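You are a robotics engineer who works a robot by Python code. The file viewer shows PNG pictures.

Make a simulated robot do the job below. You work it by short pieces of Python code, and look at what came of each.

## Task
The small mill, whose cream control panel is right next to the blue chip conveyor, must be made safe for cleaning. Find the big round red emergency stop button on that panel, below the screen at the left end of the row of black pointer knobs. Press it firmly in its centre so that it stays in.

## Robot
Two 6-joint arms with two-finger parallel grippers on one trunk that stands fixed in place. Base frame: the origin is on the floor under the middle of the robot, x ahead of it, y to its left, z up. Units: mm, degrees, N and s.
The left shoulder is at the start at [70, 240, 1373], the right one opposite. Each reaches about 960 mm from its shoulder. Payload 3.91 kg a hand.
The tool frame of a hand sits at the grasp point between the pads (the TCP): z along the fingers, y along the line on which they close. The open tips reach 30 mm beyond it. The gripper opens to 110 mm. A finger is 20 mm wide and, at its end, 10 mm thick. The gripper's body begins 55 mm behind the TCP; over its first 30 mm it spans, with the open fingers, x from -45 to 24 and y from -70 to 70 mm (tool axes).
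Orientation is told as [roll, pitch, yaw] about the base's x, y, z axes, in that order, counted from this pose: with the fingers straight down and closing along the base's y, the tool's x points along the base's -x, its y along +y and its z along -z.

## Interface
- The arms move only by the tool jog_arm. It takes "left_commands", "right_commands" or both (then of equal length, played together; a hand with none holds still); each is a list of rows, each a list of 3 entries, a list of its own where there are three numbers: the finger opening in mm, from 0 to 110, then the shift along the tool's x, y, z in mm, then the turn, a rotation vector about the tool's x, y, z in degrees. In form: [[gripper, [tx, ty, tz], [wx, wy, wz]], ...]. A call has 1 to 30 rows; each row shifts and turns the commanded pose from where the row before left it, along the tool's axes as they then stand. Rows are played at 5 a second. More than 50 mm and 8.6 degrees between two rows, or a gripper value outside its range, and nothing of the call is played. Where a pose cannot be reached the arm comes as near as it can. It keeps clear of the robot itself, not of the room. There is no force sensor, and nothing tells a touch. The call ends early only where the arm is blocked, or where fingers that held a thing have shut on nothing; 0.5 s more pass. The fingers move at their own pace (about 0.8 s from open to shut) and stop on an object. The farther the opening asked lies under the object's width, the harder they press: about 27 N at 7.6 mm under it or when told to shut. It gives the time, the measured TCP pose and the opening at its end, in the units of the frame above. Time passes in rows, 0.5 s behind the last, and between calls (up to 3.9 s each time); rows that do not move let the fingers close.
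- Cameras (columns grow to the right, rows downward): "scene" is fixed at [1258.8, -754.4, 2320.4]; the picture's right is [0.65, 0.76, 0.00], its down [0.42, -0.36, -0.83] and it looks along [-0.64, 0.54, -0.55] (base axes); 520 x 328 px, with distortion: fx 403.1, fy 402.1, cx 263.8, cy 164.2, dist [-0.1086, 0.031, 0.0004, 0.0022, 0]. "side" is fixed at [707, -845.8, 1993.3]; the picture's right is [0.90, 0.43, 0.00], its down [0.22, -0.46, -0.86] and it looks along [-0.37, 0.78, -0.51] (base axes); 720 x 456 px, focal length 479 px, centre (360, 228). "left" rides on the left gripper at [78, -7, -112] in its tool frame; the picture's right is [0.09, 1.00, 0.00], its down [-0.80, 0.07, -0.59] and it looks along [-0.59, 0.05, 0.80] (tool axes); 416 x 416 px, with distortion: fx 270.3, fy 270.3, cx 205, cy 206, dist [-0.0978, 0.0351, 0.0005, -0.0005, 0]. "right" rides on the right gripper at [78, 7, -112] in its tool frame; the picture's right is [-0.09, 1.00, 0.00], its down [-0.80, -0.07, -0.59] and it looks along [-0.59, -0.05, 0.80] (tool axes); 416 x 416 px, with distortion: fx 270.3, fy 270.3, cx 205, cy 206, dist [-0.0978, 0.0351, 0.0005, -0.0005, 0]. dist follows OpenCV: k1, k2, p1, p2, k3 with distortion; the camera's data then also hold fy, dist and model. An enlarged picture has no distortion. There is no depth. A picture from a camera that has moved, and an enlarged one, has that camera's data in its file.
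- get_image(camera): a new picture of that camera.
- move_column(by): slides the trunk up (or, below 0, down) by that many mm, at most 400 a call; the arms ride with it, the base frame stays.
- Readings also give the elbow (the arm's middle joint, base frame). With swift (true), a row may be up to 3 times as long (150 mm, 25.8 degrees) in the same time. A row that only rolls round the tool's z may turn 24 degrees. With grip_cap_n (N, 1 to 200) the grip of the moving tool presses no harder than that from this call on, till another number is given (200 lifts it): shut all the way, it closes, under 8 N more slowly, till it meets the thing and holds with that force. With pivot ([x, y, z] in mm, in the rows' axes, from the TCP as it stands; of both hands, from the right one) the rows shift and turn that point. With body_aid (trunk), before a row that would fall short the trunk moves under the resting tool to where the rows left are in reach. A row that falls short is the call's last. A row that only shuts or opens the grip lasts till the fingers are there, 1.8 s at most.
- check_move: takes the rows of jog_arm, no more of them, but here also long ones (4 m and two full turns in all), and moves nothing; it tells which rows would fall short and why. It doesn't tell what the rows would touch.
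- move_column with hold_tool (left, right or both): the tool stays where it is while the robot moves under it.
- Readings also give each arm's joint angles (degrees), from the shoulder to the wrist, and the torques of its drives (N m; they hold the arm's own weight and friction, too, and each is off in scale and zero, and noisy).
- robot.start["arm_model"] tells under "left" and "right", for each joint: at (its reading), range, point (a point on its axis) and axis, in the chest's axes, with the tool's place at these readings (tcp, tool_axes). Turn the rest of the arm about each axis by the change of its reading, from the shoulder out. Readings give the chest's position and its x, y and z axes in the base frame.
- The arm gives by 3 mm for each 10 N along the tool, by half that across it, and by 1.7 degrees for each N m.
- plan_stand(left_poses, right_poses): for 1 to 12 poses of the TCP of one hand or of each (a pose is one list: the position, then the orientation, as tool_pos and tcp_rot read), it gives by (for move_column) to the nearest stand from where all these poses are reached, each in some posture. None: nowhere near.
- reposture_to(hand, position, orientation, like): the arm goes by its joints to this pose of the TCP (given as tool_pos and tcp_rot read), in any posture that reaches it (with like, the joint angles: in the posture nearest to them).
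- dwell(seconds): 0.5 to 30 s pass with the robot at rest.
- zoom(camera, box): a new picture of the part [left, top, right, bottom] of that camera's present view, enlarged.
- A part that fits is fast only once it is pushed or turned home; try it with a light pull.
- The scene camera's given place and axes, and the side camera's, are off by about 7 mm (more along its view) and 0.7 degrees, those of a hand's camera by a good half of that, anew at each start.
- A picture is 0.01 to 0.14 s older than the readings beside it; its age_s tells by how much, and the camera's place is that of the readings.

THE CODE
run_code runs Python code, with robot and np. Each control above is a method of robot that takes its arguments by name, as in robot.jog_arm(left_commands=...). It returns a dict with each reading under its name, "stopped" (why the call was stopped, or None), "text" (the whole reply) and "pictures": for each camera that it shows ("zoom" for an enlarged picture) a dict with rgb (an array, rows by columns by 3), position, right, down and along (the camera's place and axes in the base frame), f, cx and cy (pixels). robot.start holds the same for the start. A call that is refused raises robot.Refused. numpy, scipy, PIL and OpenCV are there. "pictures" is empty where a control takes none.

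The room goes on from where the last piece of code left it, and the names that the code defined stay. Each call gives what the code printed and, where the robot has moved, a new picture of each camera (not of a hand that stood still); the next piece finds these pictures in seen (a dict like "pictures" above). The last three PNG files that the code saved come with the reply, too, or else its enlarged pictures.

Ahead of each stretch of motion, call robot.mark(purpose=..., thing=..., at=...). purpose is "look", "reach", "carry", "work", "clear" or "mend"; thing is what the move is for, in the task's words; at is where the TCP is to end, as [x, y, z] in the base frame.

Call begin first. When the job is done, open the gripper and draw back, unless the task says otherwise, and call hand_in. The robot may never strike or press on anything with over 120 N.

Request:
begin()

```text
The code runs in /workdir/runs/start0.
time: 0.0
left_tool_pos: [368.0, 521.7, 1583.9]
left_tcp_rot: [-0.1, 0.0, -0.1]
left_finger_gap: 109.8
left_joint angles: [13.2, 138.9, 0.0, 90.0, 138.9, -103.1, -0.1]
left_joint torques: [8.24, 20.14, -1.85, -3.2, 0.11, 0.05, -0.17]
left_elbow: [18.0, 510.1, 1679.9]
right_tool_pos: [351.6, -530.5, 1439.3]
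right_tcp_rot: [0.0, 0.0, 0.0]
right_finger_gap: 109.8
right_joint angles: [26.4, 110.0, 0.0, 109.6, 117.5, -108.4, 19.4]
right_joint torques: [5.25, 17.49, -0.06, -2.75, -0.08, 0.06, 0.01]
right_elbow: [22.9, -625.8, 1507.5]
trunk travel left (down, up): [-868.0, 72.0]
chest position: [1.8, -0.1, 1372.9]
chest axes: [[1.0, 0.0, -0.0013], [0.0, 1.0, 0.0003], [0.0013, -0.0003, 1.0]]
at 0 s; pictures: scene, right, left, side
```

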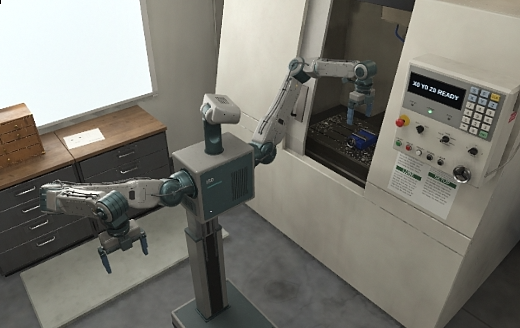

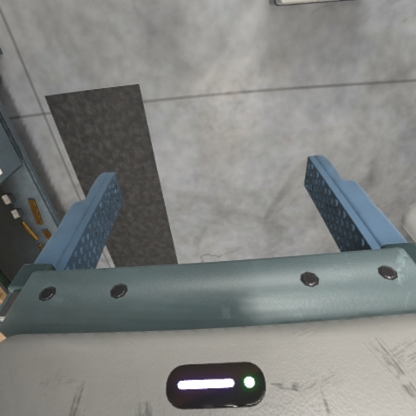

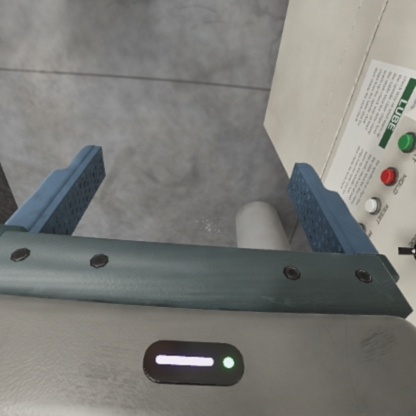

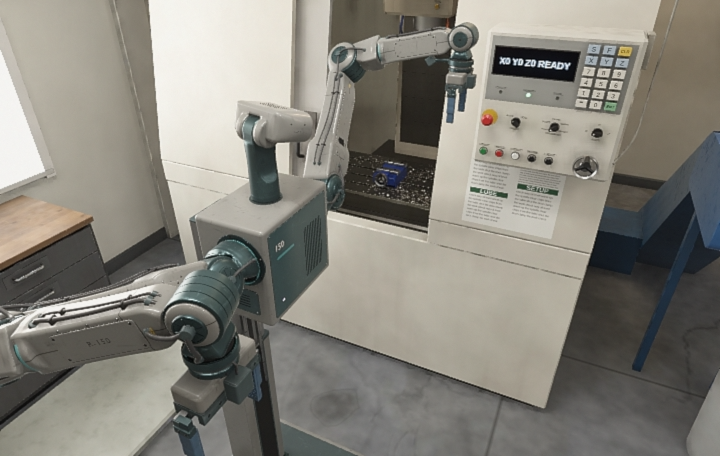

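```python
import json
print({k:v for k,v in robot.start.items() if k not in('pictures','text')})
for k,p in robot.start['pictures'].items(): print(k,{a:b for a,b in p.items() if a!='rgb'})
zs=robot.zoom(camera='side',box=[460,20,660,220])['pictures']['zoom']
zc=robot.zoom(camera='scene',box=[380,50,520,190])['pictures']['zoom']
for p in (zs,zc): print({a:b for a,b in p.items() if a!='rgb'},p['rgb'].shape)
```

```text
{'stopped': None, 'time': 0.0, 'left_tool_pos': [368.0, 521.7, 1583.9], 'left_tcp_rot': [-0.1, 0.0, -0.1], 'left_finger_gap': 109.8, 'left_joint angles': [13.2, 138.9, 0.0, 90.0, 138.9, -103.1, -0.1], 'left_joint torques': [8.24, 20.14, -1.85, -3.2, 0.11, 0.05, -0.17], 'left_elbow': [18.0, 510.1, 1679.9], 'right_tool_pos': [351.6, -530.5, 1439.3], 'right_tcp_rot': [0.0, 0.0, 0.0], 'right_finger_gap': 109.8, 'right_joint angles': [26.4, 110.0, 0.0, 109.6, 117.5, -108.4, 19.4], 'right_joint torques': [5.25, 17.49, -0.06, -2.75, -0.08, 0.06, 0.01], 'right_elbow': [22.9, -625.8, 1507.5], 'trunk travel left (down, up)': [-868.0, 72.0], 'chest position': [1.8, -0.1, 1372.9], 'chest axes': [[1.0, 0.0, -0.0013], [0.0, 1.0, 0.0003], [0.0013, -0.0003, 1.0]], 'arm_model': {'left': {'at': [13.18, 138.87, 0.0, 90.02, 138.92, -103.14, -0.09], 'range': [[-66.0, 170.0], [-23.0, 147.0], [0.0, 0.0], [2.0, 144.0], [-164.0, 164.0], [-115.0, 115.0], [-172.0, 172.0]], 'point': [[68.3, 166.2, 0.7], [68.3, 240.4, 0.7], [47.0, 321.3, 90.9], [16.9, 510.1, 305.8], [125.6, 523.3, 346.9], [363.9, 523.2, 402.9], [364.0, 523.2, 347.9]], 'axis': [[0.0, -1.0, 0.0003], [0.9734, 0.0001, 0.2293], [0.0, 0.0, 0.0], [0.1508, 0.7531, -0.6404], [-0.9734, 0.0001, -0.2291], [-0.0004, -1.0, 0.0011], [-0.0017, 0.0011, 1.0]], 'slides': [False, False, False, False, False, False, False], 'tcp': [364.2, 523.0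, 212.9], 'tool_axes': [[-1.0, 0.002, -0.0017], [0.002, 1.0, -0.0011], [0.0017, -0.0011, -1.0]]}, 'right': {'at': [26.44, 110.02, 0.0, 109.64, 117.51, -108.42, 19.44], 'range': [[-66.0, 170.0], [-23.0, 147.0], [0.0, 0.0], [2.0, 144.0], [-164.0, 164.0], [-115.0, 115.0], [-172.0, 172.0]], 'point': [[68.3, -165.4, 0.8], [68.3, -239.6, 0.8], [49.5, -355.2, 38.5], [23.5, -624.8, 135.5], [129.6, -606.1, 180.8], [348.5, -528.8, 258.5], [348.6, -528.8, 203.5]], 'axis': [[0.0, -1.0, 0.0003], [-0.8948, -0.0001, -0.4464], [0.0, 0.0, 0.0], [-0.4194, 0.3426, 0.8407], [0.8941, 0.3159, 0.3174], [0.3329, -0.943, 0.0009], [0.0018, -0.0003, -1.0]], 'slides': [False, False, False, False, False, False, False], 'tcp': [348.8, -528.8, 68.5], 'tool_axes': [[-1.0, 0.0, -0.0018], [0.0, 1.0, -0.0003], [0.0018, -0.0003, -1.0]]}}}
scene {'position': array([1258.8, -754.4, 2320.4]), 'right': array([0.6471, 0.7624, 0.    ]), 'down': array([ 0.4202, -0.3566, -0.8345]), 'along': array([-0.6362,  0.54  , -0.5511]), 'f': 403.1, 'cx': 263.8, 'cy': 164.2, 'fy': 402.1, 'dist': array([-0.1086,  0.031 ,  0.0004,  0.0022,  0.    ]), 'model': 'radial', 'age_s': 0.019}
right {'position': array([ 272.8, -522.8, 1551.3]), 'right': array([ 8.86e-02,  9.96e-01, -5.00e-04]), 'down': array([ 0.8011, -0.0709,  0.5943]), 'along': array([ 0.5919, -0.0529, -0.8043]), 'f': 270.3, 'cx': 205.0, 'cy': 206.0, 'fy': 270.3, 'dist': array([-0.0978,  0.0351,  0.0005, -0.0005,  0.    ]), 'model': 'radial', 'age_s': 0.05}
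left {'position': array([ 289.4,  514.7, 1696.9]), 'right': array([-0.086 ,  0.9963, -0.0018]), 'down': array([0.8014, 0.0702, 0.594 ]), 'along': array([ 0.5919,  0.0496, -0.8044]), 'f': 270.3, 'cx': 205.0, 'cy': 206.0, 'fy': 270.3, 'dist': array([-0.0978,  0.0351,  0.0005, -0.0005,  0.    ]), 'model': 'radial', 'age_s': 0.045}
side {'position': array([ 707. , -845.8, 1993.3]), 'right': array([0.9033, 0.4291, 0.    ]), 'down': array([ 0.2197, -0.4626, -0.8589]), 'along': array([-0.3685,  0.7758, -0.5121]), 'f': 478.8, 'cx': 360.0, 'cy': 228.0, 'age_s': 0.041}
{'position': array([ 707. , -845.8, 1993.3]), 'right': array([0.9033, 0.4291, 0.    ]), 'down': array([ 0.2197, -0.4626, -0.8589]), 'along': array([-0.3685,  0.7758, -0.5121]), 'f': 1091.6, 'cx': -96.0, 'cy': 474.2, 'age_s': 0.041} (456, 720, 3)
{'position': array([1258.8, -754.4, 2320.4]), 'right': array([0.6471, 0.7624, 0.    ]), 'down': array([ 0.4202, -0.3566, -0.8345]), 'along': array([-0.6362,  0.54  , -0.5511]), 'f': 898.4, 'cx': -108.5, 'cy': 267.6, 'age_s': 0.019} (327, 520, 3)
at 0 s; pictures: 002_zoom.png, 003_zoom.png
```

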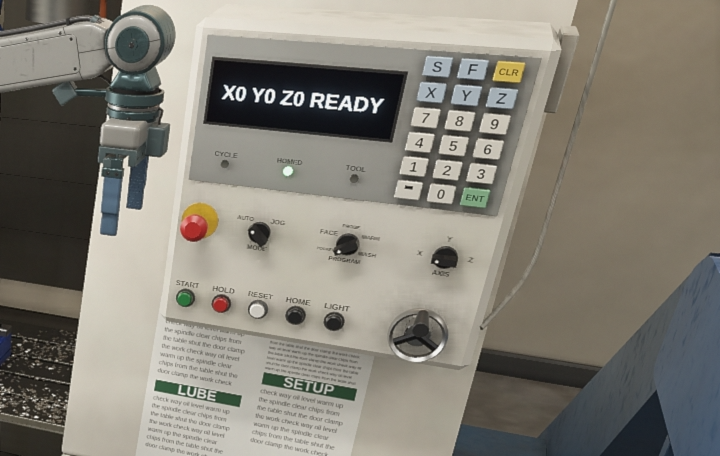

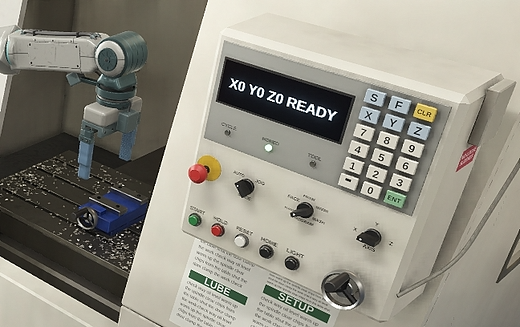

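```python
import cv2
from PIL import Image
def ray(p,u,v):
    if 'dist' in p and p.get('dist') is not None:
        K=np.array([[p['f'],0,p['cx']],[0,p.get('fy',p['f']),p['cy']],[0,0,1.]])
        x,y=cv2.undistortPoints(np.array([[[u,v]]],float),K,np.array(p['dist']))[0,0]
    else:
        x,y=(u-p['cx'])/p['f'],(v-p['cy'])/p['f']
    d=x*p['right']+y*p['down']+p['along']
    return np.array(p['position'],float),d/np.linalg.norm(d)
def tri(*rs):
    A=np.zeros((3,3));b=np.zeros(3)
    for o,d in rs:
        M=np.eye(3)-np.outer(d,d);A+=M;b+=M@o
    X=np.linalg.solve(A,b)
    return X,[round(float(np.linalg.norm(np.cross(X-o,d))),1) for o,d in rs]
pts={'estop':((193,228),(198,174)),'start':((185,298),(195,219)),'hold':((220,303),(218,230)),'reset':((257,310),(240,241)),'home':((295,316),(266,253)),'light':((333,322),(291,264)),
'homed':((288,171),(268,148)),'cycle':((225,163),(227,133)),'tool':((354,178),(313,164)),'ent':((475,197),(395,199)),'clr':((509,71),(425,113)),'S':((437,66),(375,99)),'scrTL':((213,57),(225,56)),'scrBL':((205,123),(216,101)),'scrTR':((407,72),(353,96)),'scrBR':((394,142),(340,143))}
P={}
for k,(a,b) in pts.items():
    X,e=tri(ray(zs,*a),ray(zc,*b));P[k]=X;print(k,X.round(1),e)
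z1=robot.zoom(camera='side',box=[465,95,545,175])['pictures']['zoom']
z2=robot.zoom(camera='scene',box=[385,105,440,160])['pictures']['zoom']
z3=robot.zoom(camera='left',box=[286,110,416,280])['pictures']['zoom']
```

```text
estop [ 414.7  783.2 1469.7] [1.9, 1.9]
start [ 410.   819.9 1345.6] [0.4, 0.4]
hold [ 465.5  820.8 1344.9] [1.8, 1.8]
reset [ 523.3  810.2 1348.1] [0.9, 0.9]
home [ 580.1  814.1 1345.9] [1.9, 1.9]
light [ 635.2  812.1 1347.2] [1.5, 1.5]
homed [ 532.4  809.3 1563.1] [1.4, 1.4]
cycle [ 443.1  809.4 1563.6] [2.1, 2.1]
tool [ 622.1  812.4 1562.7] [1.6, 1.6]
ent [ 779.   804.5 1557.9] [1.5, 1.5]
clr [ 779.   802.2 1720.5] [2.0, 2.0]
S [ 695.   804.9 1718.5] [3.2, 3.2]
scrTL [ 403.7  811.8 1708.9] [0.8, 0.8]
scrBL [ 405.8  809.9 1618. ] [1.1, 1.1]
scrTR [ 659.5  804.6 1710.3] [0.8, 0.8]
scrBR [ 662.4  803.7 1620.8] [0.4, 0.4]
at 0 s; pictures: 004_zoom.png, 005_zoom.png, 006_zoom.png
```

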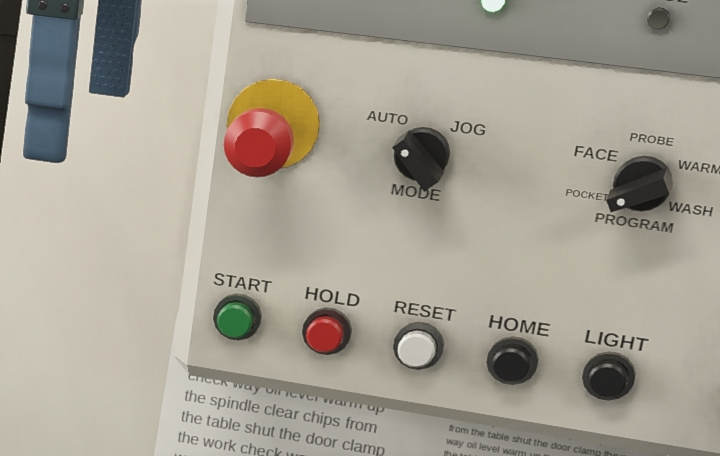

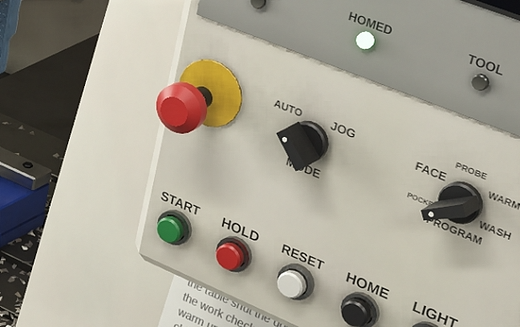

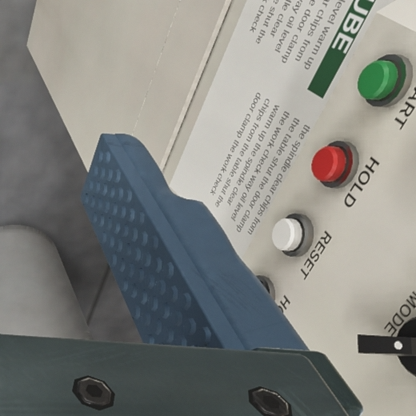

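```python
f={'start':((234,320),(169,231),(376,79)),'hold':((324,334),(229,257),(328,163)),'reset':((416,349),(291,285),(286,234)),'modedot':((404.5,153),(284,139),(398,345))}
for k,(a,b,c) in f.items():
    print(k,'s+c',tri(ray(z1,*a),ray(z2,*b)),'\n  s+l',tri(ray(z1,*a),ray(z3,*c)),'\n  c+l',tri(ray(z2,*b),ray(z3,*c)),'\n  all',tri(ray(z1,*a),ray(z2,*b),ray(z3,*c)))
print('estop',tri(ray(z1,254.5,147),ray(z2,175,110)))
print('disc',tri(ray(z1,273,124),ray(z2,210,93)))
print(z3['position'],z3['f'])
```

```text
start s+c (array([ 411.47111937,  809.77002468, 1346.48220344]), [1.8, 1.8]) 
  s+l (array([ 409.31562179,  812.08572707, 1346.44213799]), [1.1, 1.1]) 
  c+l (array([ 409.682509  ,  814.72810412, 1341.94669045]), [0.2, 0.2]) 
  all (array([ 409.82552764,  813.4059975 , 1344.43466316]), [2.1, 1.8, 0.8])
hold s+c (array([ 467.59274241,  809.70021812, 1347.09258138]), [1.5, 1.5]) 
  s+l (array([ 465.84129945,  811.97753638, 1346.803568  ]), [0.9, 0.9]) 
  c+l (array([ 466.36802257,  813.63153046, 1343.49866499]), [0.2, 0.2]) 
  all (array([ 466.33813331,  812.80750196, 1345.33270312]), [1.8, 1.5, 0.7])
reset s+c (array([ 523.80149284,  809.09172782, 1347.28449632]), [1.4, 1.4]) 
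  s+l (array([ 522.36750578,  810.87595247, 1347.14031721]), [0.8, 0.8]) 
  c+l (array([ 523.09514305,  812.12633661, 1344.3538688 ]), [0.3, 0.3]) 
  all (array([ 522.91225033,  811.5402683 , 1345.87293855]), [1.6, 1.3, 0.5])
modedot s+c (array([ 499.97880724,  788.8210095 , 1474.52584191]), [1.0, 1.0]) 
  s+l (array([ 499.17398954,  791.06702038, 1474.74176817]), [0.0, 0.0]) 
  c+l (array([ 499.616941  ,  791.33850001, 1473.28262507]), [1.0, 1.0]) 
  all (array([ 499.40825791,  791.04422929, 1473.93102667]), [0.8, 1.4, 0.7])
estop (array([ 415.68417042,  772.05859779, 1471.34469693]), [0.9, 0.9])
disc (array([ 416.80146873,  817.82940727, 1471.91705301]), [1.4, 1.4])
[ 289.4  514.7 1696.9] 624.0
at 0 s; pictures: none, as the robot has not moved
```

```python
from scipy.spatial.transform import Rotation as Ro, Slerp
R0=np.diag([-1.,1,-1])
def Rof(rpy): return Ro.from_euler('xyz',rpy,degrees=True).as_matrix()@R0
def rows(p0,Ra,p1,Rb,n,g0,g1,ease=True):
    s=np.linspace(0,1,n+1)
    if ease: s=0.5*s+0.5*(3*s**2-2*s**3)
    sl=Slerp([0,1],Ro.from_matrix([Ra,Rb]));Rs=sl(s).as_matrix()
    ps=np.array(p0)[None]+s[:,None]*(np.array(p1)-np.array(p0))[None]
    out=[]
    for i in range(n):
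        out.append([float(g0+(g1-g0)*min(1,(i+1)/(0.7*n))),(Rs[i].T@(ps[i+1]-ps[i])).tolist(),Ro.from_matrix(Rs[i].T@Rs[i+1]).as_rotvec(degrees=True).tolist()])
    return out
p0=np.array(robot.start['left_tool_pos']);Ra=Rof(robot.start['left_tcp_rot'])
Rb=Rof([90,0,-0.8]);print(Rb.round(3))
p1=np.array([414.,690,1470])
r1=rows(p0,Ra,p1,Rb,14,110,0)
print(robot.check_move(left_commands=r1+[[0,[0,0,40],[0,0,0]]]*2)['text'])
```

```text
[[-1.     0.     0.014]
 [ 0.014  0.     1.   ]
 [ 0.     1.    -0.   ]]
left hand would fall short: row 15, 16 (row 15: joint 5 at its end (1 is at the shoulder); short by 27.0 mm and 0.0 degrees; the last pose is in reach with the trunk moved by -100.0 mm; with body_aid the robot looks for a place from which the rows are in reach)
at 0 s; pictures: scene, side
```

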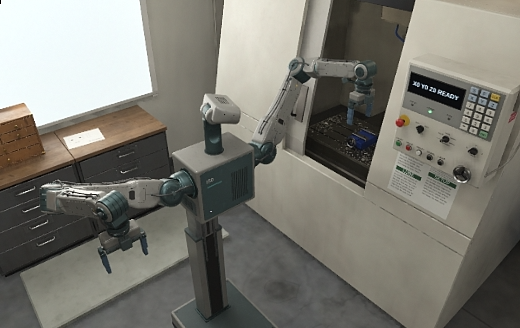

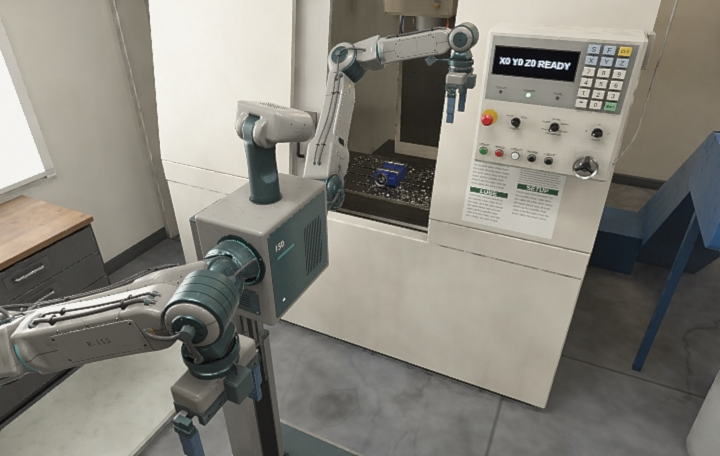

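```python
from scipy.optimize import least_squares
M=robot.start['arm_model']['left']
C=np.array(robot.start['chest position']);CA=np.array(robot.start['chest axes']).T
def fk(q,dz=0,full=False):
    R=np.eye(3);t=np.zeros(3);js=[]
    for i in range(7):
        a=np.array(M['axis'][i]);p=np.array(M['point'][i]);js.append(C+[0,0,dz]+CA@(R@p+t))
        if np.linalg.norm(a)<.5: continue
        Ri=Ro.from_rotvec(a/np.linalg.norm(a)*np.radians(q[i]-M['at'][i])).as_matrix()
        t=t+R@(p-Ri@p);R=R@Ri
    pos=C+[0,0,dz]+CA@(R@np.array(M['tcp'])+t);Rt=CA@R@np.array(M['tool_axes']).T
    return (pos,Rt,js) if full else (pos,Rt)
idx=[0,1,3,4,5,6]
def ik(p,Rt,q0,dz=0):
    def ex(x): q=np.zeros(7);q[idx]=x;return q
    def r(x):
        a,b=fk(ex(x),dz);return np.r_[a-p,5*Ro.from_matrix(b.T@Rt).as_rotvec(degrees=True)]
    s=least_squares(r,np.array(q0)[idx]);return ex(s.x),s.cost
def sim(rs,p,R,q,dz=0):
    for g,t,w in rs:
        p=p+R@np.array(t);R=R@Ro.from_rotvec(w,degrees=True).as_matrix()
        q,c=ik(p,R,q,dz);print(p.round(0),q.round(0),round(c,2),fk(q,dz,True)[2][3].round(0))
    return p,R,q
np.set_printoptions(suppress=True,linewidth=150)
_=sim(r1+[[0,[0,0,40],[0,0,0]]]*2,p0,Ra,M['at'])
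rng=np.random.default_rng(0);lo,hi=np.array(M['range']).T
sol=[]
for i in range(60):
    q,c=ik(np.array([415,760,1470.]),Rb,rng.uniform(lo,hi));q=(q+180)%360-180
    if c<.1 and not any(np.abs(q-s).max()<2 for s in sol): sol.append(q);print(q.round(0),np.all((q>=lo-1e-6)&(q<=hi+1e-6)),fk(q,0,True)[2][3].round(0))
```

```text
[ 370.  529. 1579.] [  13.  139.    0.   91.  135. -102.    0.] 0.0 [  20.  509. 1680.]
[ 373.  538. 1573.] [  13.  139.    0.   93.  130. -101.    0.] 0.0 [  21.  509. 1680.]
[ 376.  550. 1565.] [ 13. 139.   0.  95. 124. -99.   1.] 0.0 [  22.  510. 1679.]
[ 379.  562. 1556.] [ 13. 138.   0.  98. 117. -98.   2.] 0.0 [  23.  513. 1677.]
[ 383.  576. 1547.] [ 12. 137.   0. 101. 109. -97.   4.] 0.0 [  25.  518. 1673.]
[ 387.  591. 1537.] [ 12. 136.   0. 104. 100. -97.   7.] 0.0 [  29.  526. 1666.]
[ 391.  606. 1527.] [ 11. 134.   0. 108.  91. -98.  10.] 0.0 [  35.  537. 1655.]
[ 395.  621. 1517.] [  10.  131.    0.  111.   80. -100.   12.] 0.0 [  42.  551. 1640.]
[ 399.  635. 1507.] [   9.  127.    0.  113.   69. -103.   14.] 0.0 [  51.  568. 1619.]
[ 403.  649. 1498.] [   8.  122.    0.  115.   58. -107.   14.] 0.0 [  60.  587. 1593.]
[ 406.  662. 1489.] [   7.  117.    0.  116.   46. -110.   12.] 0.0 [  67.  605. 1563.]
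[ 409.  673. 1481.] [   6.  112.    0.  117.   34. -113.    8.] 0.0 [  73.  620. 1529.]
[ 412.  683. 1475.] [   6.  107.    0.  117.   23. -115.    4.] 0.0 [  77.  633. 1494.]
[ 414.  690. 1470.] [   7.  102.    0.  117.   13. -115.   -1.] 0.0 [  80.  641. 1461.]
[ 415.  730. 1470.] [  16.   90.    0.  111.    0. -111.  -16.] 21.06 [  89.  650. 1379.]
[ 415.  770. 1470.] [  16.   90.    0.  105.    0. -106.  -16.] 108.1 [  89.  650. 1379.]
[ 176.   70.    0.  -96.   20.   95. -174.] False [  59.  626. 1512.]
[ 176.   70.    0.  -96. -160.  -95.    6.] False [  59.  626. 1512.]
[-145.  110.    0.  -96.  -19.   95.  143.] False [ 133.  626. 1249.]
[-145.  110.    0.  -96.  161.  -95.  -37.] False [ 133.  626. 1249.]
at 0 s; pictures: none, as the robot has not moved
```

```python
for dz in (-100,-150,-200,-250):
    print('dz',dz)
    pa=p0+[0,0,dz]
    rr=rows(pa,Ra,p1,Rb,14,110,0)+[[0,[0,0,40],[0,0,0]]]*2
    p,R,q=pa,Ra,np.array(M['at']);Q=[];E=[]
    for g,t,w in rr:
        p=p+R@np.array(t);R=R@Ro.from_rotvec(w,degrees=True).as_matrix()
        q,c=ik(p,R,q,dz);Q.append(np.r_[q,c]);E.append(fk(q,dz,True)[2][3])
    Q=np.array(Q);print(Q[-3:].round(0),'\n min',Q.min(0).round(0),'max',Q.max(0).round(0),'elbow',np.array(E)[[0,-1]].round(0))
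print(robot.plan_stand(left_poses=[[414,690,1470,90,0,-0.8],[415,770,1470,90,0,-0.8]])['text'])
```

```text
dz -100
[[   7.  120.    0.  111.   32. -107.    4.    0.]
 [  10.  114.    0.  106.   25. -104.   -3.    0.]
 [  13.  109.    0.  101.   20. -100.   -9.    0.]] 
 min [   7.  109.    0.   91.   20. -107.   -9.    0.] max [ 13. 141.   0. 111. 136. -96.   8.   0.] elbow [[  21.  506. 1582.]
 [  60.  628. 1408.]]
dz -150
[[   8.  127.    0.  106.   39. -102.    3.    0.]
 [   9.  122.    0.  102.   33.  -99.   -3.    0.]
 [  10.  118.    0.   97.   29.  -95.   -7.    0.]] 
 min [   8.  118.    0.   90.   29. -102.   -7.    0.] max [ 13. 143.   0. 106. 136. -95.   5.   0.] elbow [[  21.  505. 1533.]
 [  56.  601. 1419.]]
dz -200
[[  8. 134.   0. 101.  44. -97.   0.   0.]
 [  8. 129.   0.  97.  40. -94.  -4.   0.]
 [  8. 126.   0.  92.  36. -91.  -7.   0.]] 
 min [   8.  126.    0.   90.   36. -102.   -7.    0.] max [ 12. 145.   0. 101. 136. -91.   1.   0.] elbow [[  22.  504. 1485.]
 [  56.  572. 1414.]]
dz -250
[[  7. 139.   0.  95.  50. -92.  -3.   0.]
 [  7. 135.   0.  91.  45. -90.  -6.   0.]
 [  6. 132.   0.  85.  42. -86.  -9.   0.]] 
 min [   6.  132.    0.   85.   42. -103.   -9.    0.] max [ 12. 147.   0.  95. 136. -86.  -1.   0.] elbow [[  22.  502. 1436.]
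 [  61.  544. 1400.]]
by: -100.0
at 0 s; pictures: scene, side
```

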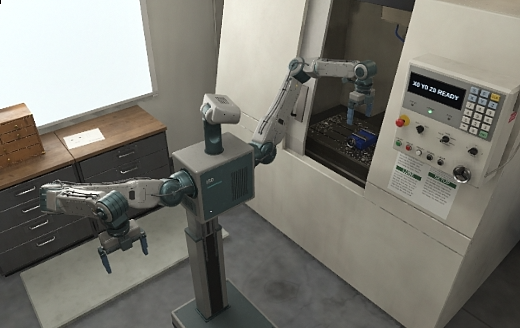

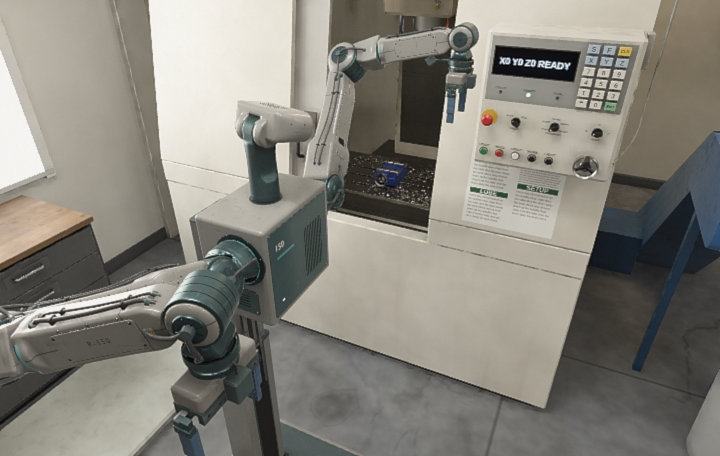

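```python
robot.mark(purpose='reach',thing='red emergency stop button',at=p1.tolist())
a=robot.move_column(by=-115);print(a['text'])
pa=np.array(a['left_tool_pos']);Ra2=Rof(a['left_tcp_rot'])
r1=rows(pa,Ra2,p1,Rb,14,110,0)
ck=robot.check_move(left_commands=r1+[[0,[0,0,45],[0,0,0]]]*2);print(ck['text'])
if 'fall short' not in ck['text']:
    b=robot.jog_arm(left_commands=r1);print(b['text'])
```

```text
time: 2.0
left_tool_pos: [367.4, 521.9, 1469.5]
left_tcp_rot: [-0.1, 0.1, -0.1]
left_finger_gap: 109.8
left_joint angles: [13.1, 139.0, 0.0, 89.9, 139.0, -103.2, -0.2]
left_joint torques: [7.9, 20.13, -1.63, -3.28, 0.03, 0.12, -0.1]
left_elbow: [16.3, 507.7, 1561.3]
right_tool_pos: [351.5, -528.7, 1324.8]
right_tcp_rot: [0.0, 0.1, 0.0]
right_finger_gap: 109.8
right_joint angles: [26.3, 110.2, 0.0, 109.6, 117.7, -108.3, 19.4]
right_joint torques: [5.65, 17.1, -0.02, -2.54, -0.21, 0.15, 0.04]
right_elbow: [25.9, -626.7, 1395.9]
trunk travel left (down, up): [-753.0, 187.0]
chest position: [0.6, -0.3, 1257.8]
chest axes: [[1.0, 0.0, -0.001], [0.0, 1.0, 0.0001], [0.001, -0.0001, 1.0]]
every row is in reach
time: 6.2
left_tool_pos: [413.8, 689.7, 1469.2]
left_tcp_rot: [90.0, 0.1, -0.8]
left_finger_gap: 0.0
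left_joint angles: [8.0, 122.1, 0.0, 109.7, 33.7, -105.8, 2.7]
left_joint torques: [12.33, 24.07, -1.65, -2.55, -1.11, 0.08, -0.22]
left_elbow: [61.3, 587.7, 1477.8]
right_tool_pos: [351.8, -528.9, 1324.4]
right_tcp_rot: [0.0, 0.1, 0.0]
right_finger_gap: 109.8
right_joint angles: [26.4, 110.0, 0.0, 109.6, 117.5, -108.5, 19.5]
right_joint torques: [5.31, 17.59, -0.19, -2.61, -0.1, 0.07, -0.01]
right_elbow: [27.0, -623.4, 1391.6]
left joints allow a turn about the tool's z of: [170.0, -170.0]
trunk travel left (down, up): [-753.0, 187.0]
chest position: [1.0, -0.2, 1257.7]
chest axes: [[1.0, 0.0, -0.0013], [0.0, 1.0, 0.0001], [0.0013, -0.0001, 1.0]]
at 6 s; pictures: scene, right, left, side
```

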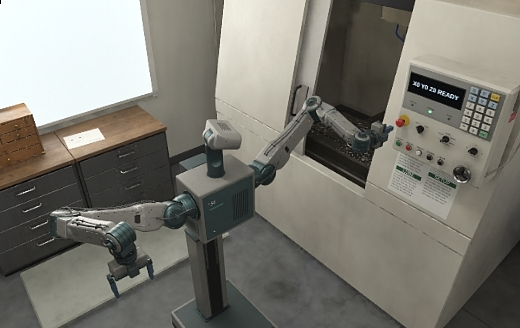

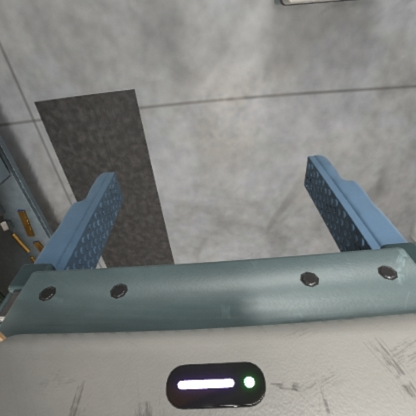

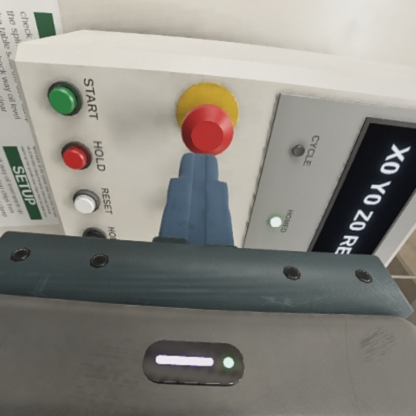

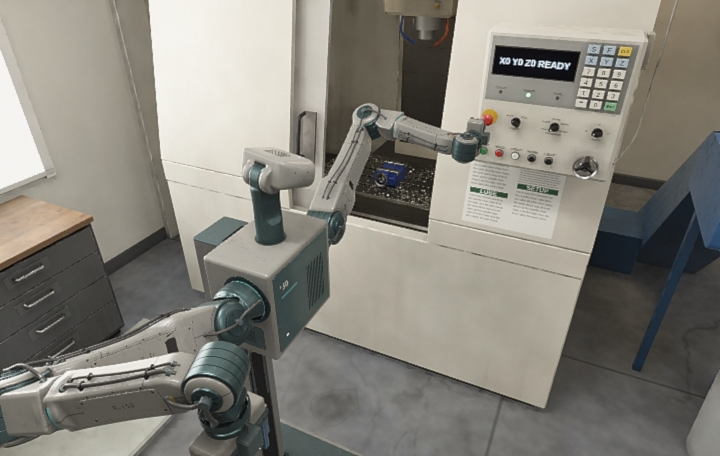

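```python
L1=seen['left']
z4=robot.zoom(camera='left',box=[150,70,270,190])['pictures']['zoom']
z5=robot.zoom(camera='scene',box=[370,100,425,155])['pictures']['zoom']
z6=robot.zoom(camera='side',box=[450,85,530,165])['pictures']['zoom']
def proj(p,X):
    d=np.array(X)-p['position'];z=d@p['along'];return np.array([p['cx']+p['f']*(d@p['right'])/z,p['cy']+p['f']*(d@p['down'])/z])
pb=np.array(b['left_tool_pos']);Rn=Rof(b['left_tcp_rot'])
for t in ([0,0,30],[10,-10,30],[10,10,30],[-10,10,30],[-10,-10,30]):
    X=pb+Rn@t;print(t,proj(z4,X).round(),proj(z5,X).round(),proj(z6,X).round())
print(proj(z4,[415,775,1470]))
```

```text
[0, 0, 30] [188. 354.] [224. 160.] [318. 235.]
[10, -10, 30] [134. 298.] [210. 167.] [298. 249.]
[10, 10, 30] [252. 307.] [215. 144.] [303. 215.]
[-10, 10, 30] [238. 406.] [237. 153.] [337. 220.]
[-10, -10, 30] [129. 398.] [232. 176.] [332. 254.]
[192.43027335 233.35589978]
at 6 s; pictures: 015_zoom.png, 016_zoom.png, 017_zoom.png
```

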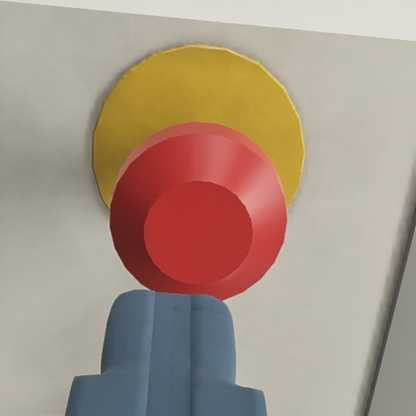

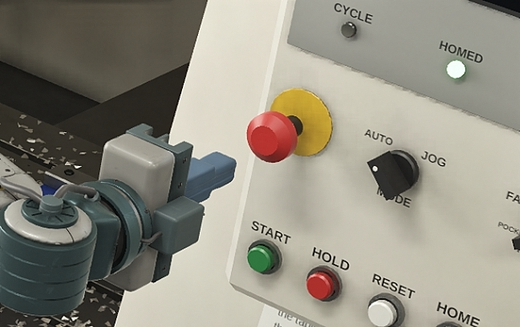

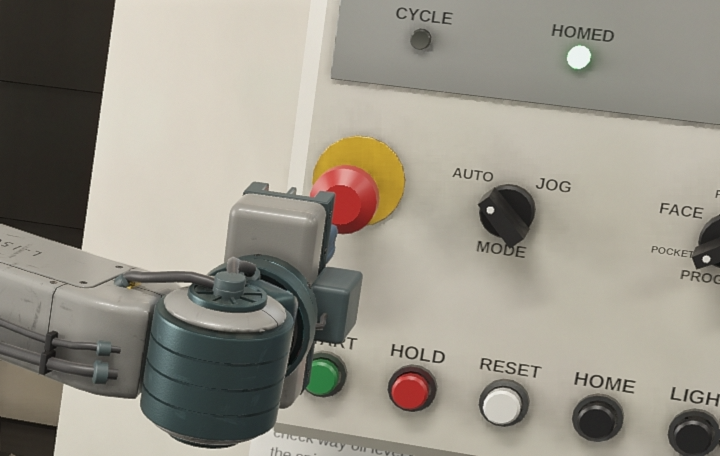

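```python
L0=robot.start['pictures']['left']
cam={'s':0,'c':1,'l':2}
def adj(p,x):
    B=np.c_[p['right'],p['down'],p['along']];B2=B@Ro.from_rotvec(x[3:],degrees=True).as_matrix()
    q=dict(p);q['position']=p['position']+B@x[:3];q['right'],q['down'],q['along']=B2.T;return q
obs={'estop':[('s',z1,254.5,147),('c',z2,175,110),('l',z4,198,232)],
'disc':[('s',z1,273,124),('c',z2,210,93),('l',z4,198,151)],
'start':[('s',z1,234,320),('c',z2,169,231),('l',z3,376,79),('l',L1,61,99)],
'hold':[('s',z1,324,334),('c',z2,229,257),('l',z3,328,163),('l',L1,73,157)],
'reset':[('s',z1,416,349),('c',z2,291,285),('l',z3,286,234),('l',L1,83,203)],
'modedot':[('s',z1,404.5,153),('c',z2,284,139),('l',z3,398,345)],
'homed':[('s',z6,578,57),('c',z5,456,69),('l',L1,276,221)],
'cycle':[('s',z6,420,39),('c',z5,349,30),('l',L1,299,151)]}
known=[(pb+Rn@[8,0,30],'l',z4,173,292),(pb+Rn@[-8,0,30],'c',z5,234,169),(pb+Rn@[0,9,30],'c',z5,225,155)]
names=list(obs);X0=np.array([tri(*[ray(p,u,v) for _,p,u,v in obs[n]])[0] for n in names])
def res(x):
    cs=x[:18].reshape(3,6);X=x[18:].reshape(-1,3);r=[]
    for n,Xi in zip(names,X):
        for c,p,u,v in obs[n]:
            o,d=ray(adj(p,cs[cam[c]]),u,v);r+=list(np.cross(Xi-o,d)/0.6)
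    for Xi,c,p,u,v in known:
        o,d=ray(adj(p,cs[cam[c]]),u,v);r+=list(np.cross(Xi-o,d)/1.0)
    r+=list((cs/np.array([[5,5,9,.5,.5,.5]]*2+[[3,3,4,.3,.3,.3]])).ravel());return np.array(r)
s=least_squares(res,np.r_[np.zeros(18),X0.ravel()],diff_step=None)
cs=s.x[:18].reshape(3,6);print(cs.round(2),s.cost)
XX=dict(zip(names,s.x[18:].reshape(-1,3)))
for n in names: print(n,XX[n].round(1))
print('button in tool frame',(Rn.T@(XX['estop']-pb)).round(1))
```

```text
[[ 0.53 -1.86 -0.42 -0.01 -0.03  0.  ]
 [-0.34  1.57 -2.79  0.09 -0.   -0.24]
 [ 3.06  2.29  2.75 -0.11  0.1  -0.28]] 7.630382026675505
estop [ 415.5  770.5 1474.8]
disc [ 414.9  820.1 1474.2]
start [ 409.9  811.9 1348.7]
hold [ 465.9  812.5 1348.8]
reset [ 522.1  812.4 1348.8]
modedot [ 498.5  791.1 1476.8]
homed [ 529.7  815.1 1564.5]
cycle [ 440.5  813.9 1564.6]
button in tool frame [-0.6  5.6 80.8]
at 6 s; pictures: none, as the robot has not moved
```

```python
end=pb+Rn@[-0.5,5.2,67]
robot.mark(purpose='work',thing='red emergency stop button',at=end.round(1).tolist())
Z=[0,0,0]
rp=[[0,[-0.25,2.6,14],Z],[0,[-0.25,2.6,18],Z],[0,[0,0,12],Z],[0,[0,0,7],Z]]+[[0,[0,0,4],Z]]*4
c=robot.jog_arm(left_commands=rp);print(c['text'],c['stopped'],'\naim',end)
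z7=robot.zoom(camera='scene',box=[370,100,425,155])['pictures']['zoom']
z8=robot.zoom(camera='left',box=[130,70,290,230])['pictures']['zoom']
```

```text
time: 8.3
left_tool_pos: [414.6, 749.4, 1476.3]
left_tcp_rot: [89.7, 0.1, -0.7]
left_finger_gap: 0.0
left_joint angles: [11.4, 114.3, 0.0, 101.9, 25.2, -100.2, -6.4]
left_joint torques: [13.49, 29.03, -1.83, -5.34, -2.46, 0.64, -0.18]
left_elbow: [54.8, 611.9, 1425.7]
right_tool_pos: [352.5, -532.3, 1323.2]
right_tcp_rot: [0.3, 0.2, 0.0]
right_finger_gap: 109.8
right_joint angles: [26.4, 110.1, 0.0, 109.6, 117.6, -108.4, 19.4]
right_joint torques: [4.83, 18.11, -0.12, -3.01, -0.06, 0.12, -0.01]
right_elbow: [27.0, -623.4, 1391.6]
left joints allow a turn about the tool's z of: [160.0, -170.0]
trunk travel left (down, up): [-753.0, 187.0]
chest position: [1.9, -4.4, 1258.7]
chest axes: [[1.0, -0.0002, -0.0015], [0.0002, 1.0, 0.0031], [0.0015, -0.0031, 1.0]] None 
aim [ 415.24449141  756.68636131 1474.39911942]
at 8 s; pictures: scene, right, left, side, 019_zoom.png, 020_zoom.png
```

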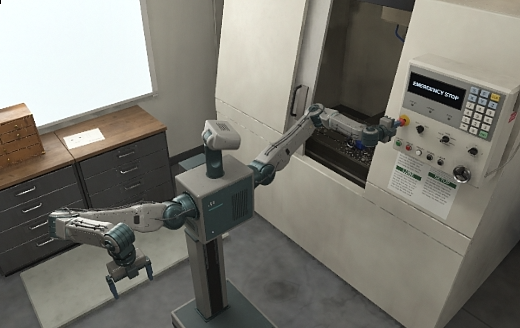

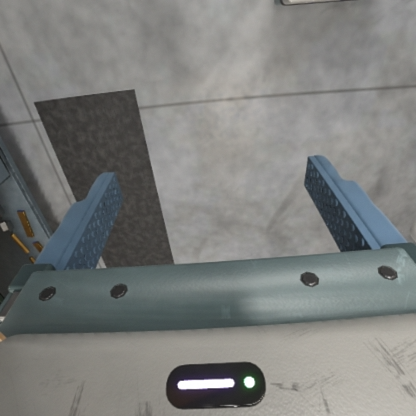

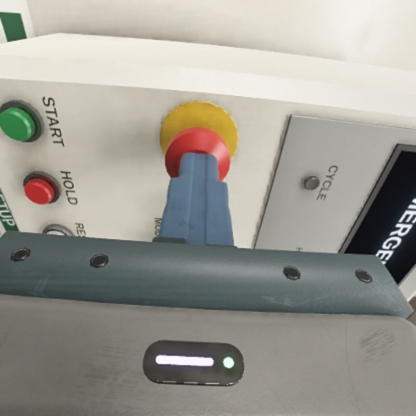

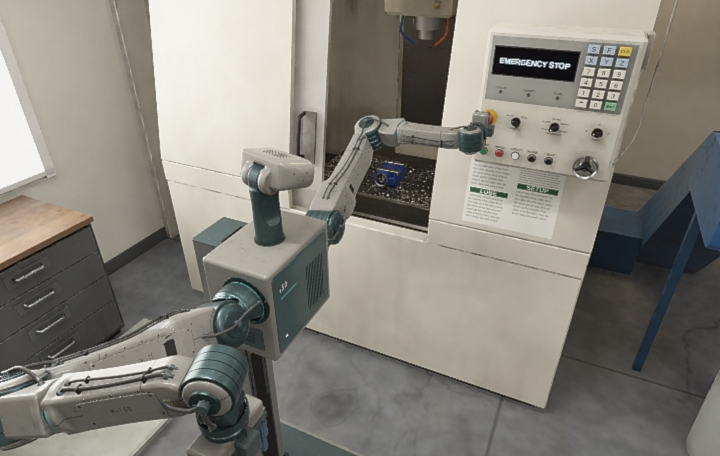

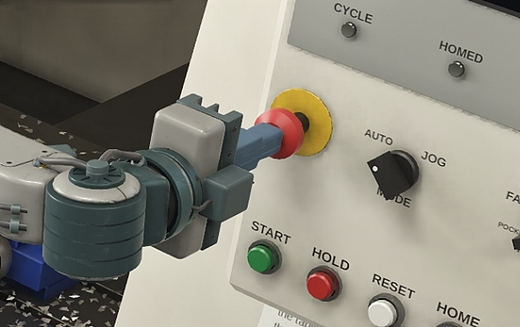

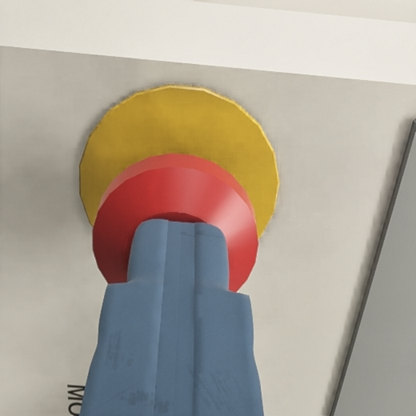

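```python
robot.mark(purpose='work',thing='red emergency stop button',at=[414.8,751,1476])
d=robot.jog_arm(left_commands=[[0,[0,0,2.5],Z]]*2);print(d['left_tool_pos'],d['left_joint torques'],d['chest position'],d['stopped'])
z9=robot.zoom(camera='scene',box=[370,100,425,155])['pictures']['zoom']
```

```text
[414.6, 749.5, 1476.4] [16.49, 29.26, -1.63, -7.52, -3.52, 0.87, -0.33] [1.4, -5.8, 1257.9] None
at 9 s; pictures: scene, side, 023_zoom.png
```

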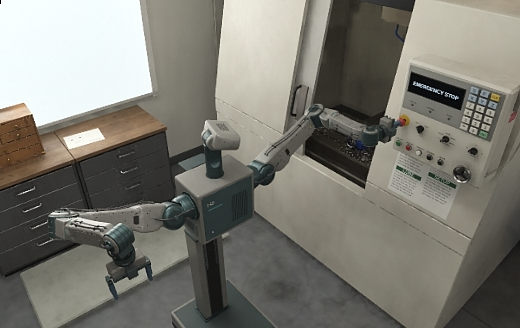

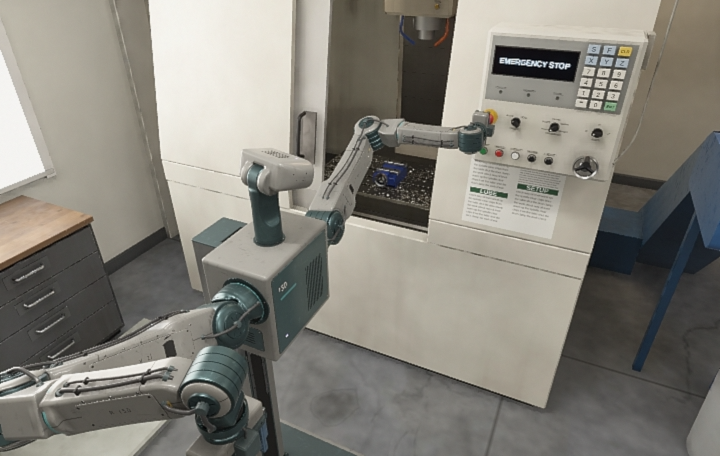

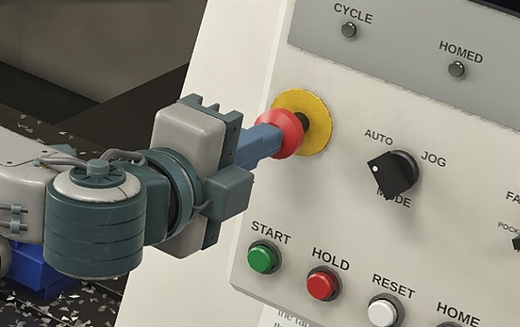

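```python
rb=[[0,[0,0,-15],Z],[0,[0,0,-25],Z],[40,[0,0,-30],Z],[80,[0,0,-28],Z],[110,[0,0,-18],Z],[110,[0,0,-8],Z]]
ck=robot.check_move(left_commands=rb);print(ck['text'])
if 'fall short' not in ck['text']:
    robot.mark(purpose='clear',thing='red emergency stop button',at=[413.6,638,1474.5])
    e=robot.jog_arm(left_commands=rb);print(e['text'],e['stopped'])
    z10=robot.zoom(camera='scene',box=[370,100,425,155])['pictures']['zoom']
    z11=robot.zoom(camera='side',box=[460,20,660,220])['pictures']['zoom']
    for n,z in (('before',z5),('pressed',z9),('released',z10)):
        im=z['rgb'][90:180,230:340].astype(int);m=(im[...,0]>130)&(im[...,0]-im[...,1]>70)
        ys,xs=np.nonzero(m);print(n,'cap right edge',xs.max()+230,'top',ys.min()+90)
```

```text
every row is in reach
time: 10.8
left_tool_pos: [412.5, 640.9, 1475.6]
left_tcp_rot: [90.1, -0.3, -0.6]
left_finger_gap: 110.0
left_joint angles: [5.0, 131.6, 0.0, 114.2, 43.8, -107.3, 11.8]
left_joint torques: [12.09, 21.95, -1.74, -2.76, -0.89, -0.1, -0.18]
left_elbow: [65.4, 550.5, 1530.3]
right_tool_pos: [353.8, -529.6, 1324.5]
right_tcp_rot: [-0.1, 0.1, 0.0]
right_finger_gap: 109.8
right_joint angles: [26.4, 109.9, 0.0, 109.6, 117.5, -108.5, 19.5]
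right_joint torques: [5.7, 17.2, -0.01, -2.94, -0.12, 0.02, 0.01]
right_elbow: [27.0, -625.8, 1395.8]
left joints allow a turn about the tool's z of: [180.0, -160.0]
trunk travel left (down, up): [-753.0, 187.0]
chest position: [1.9, -0.6, 1258.7]
chest axes: [[1.0, 0.0, -0.0014], [0.0, 1.0, 0.0002], [0.0014, -0.0002, 1.0]] None
before cap right edge 296 top 111
pressed cap right edge 302 top 108
released cap right edge 302 top 108
at 11 s; pictures: scene, right, left, side, 027_zoom.png, 028_zoom.png
```

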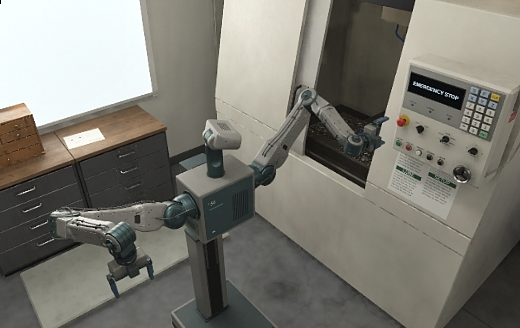

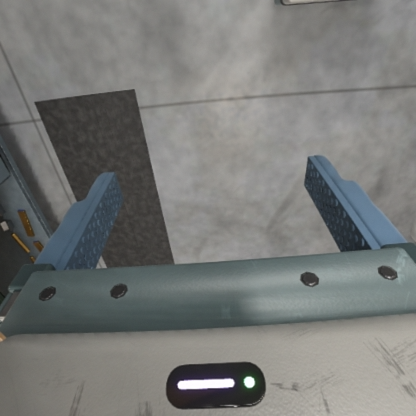

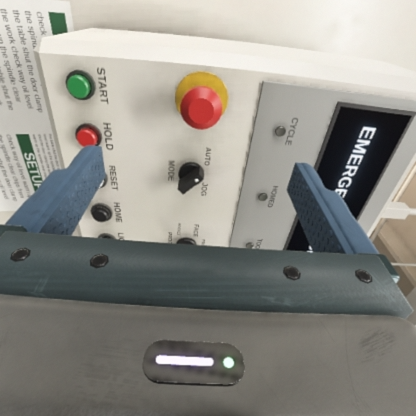

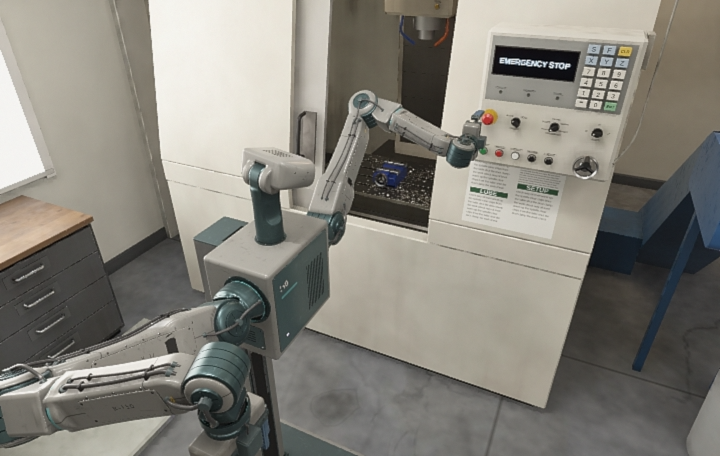

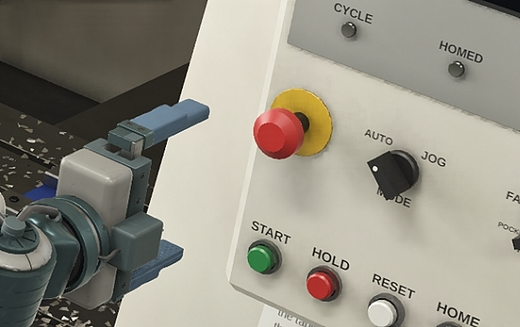

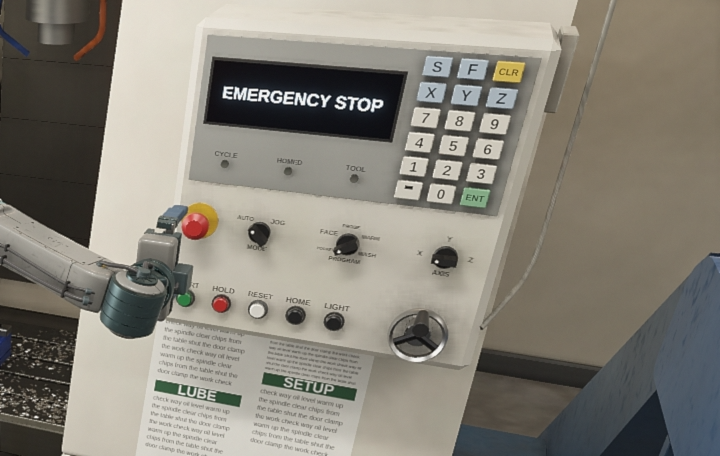

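Request:
hand_in()

```text
Handed in.
```

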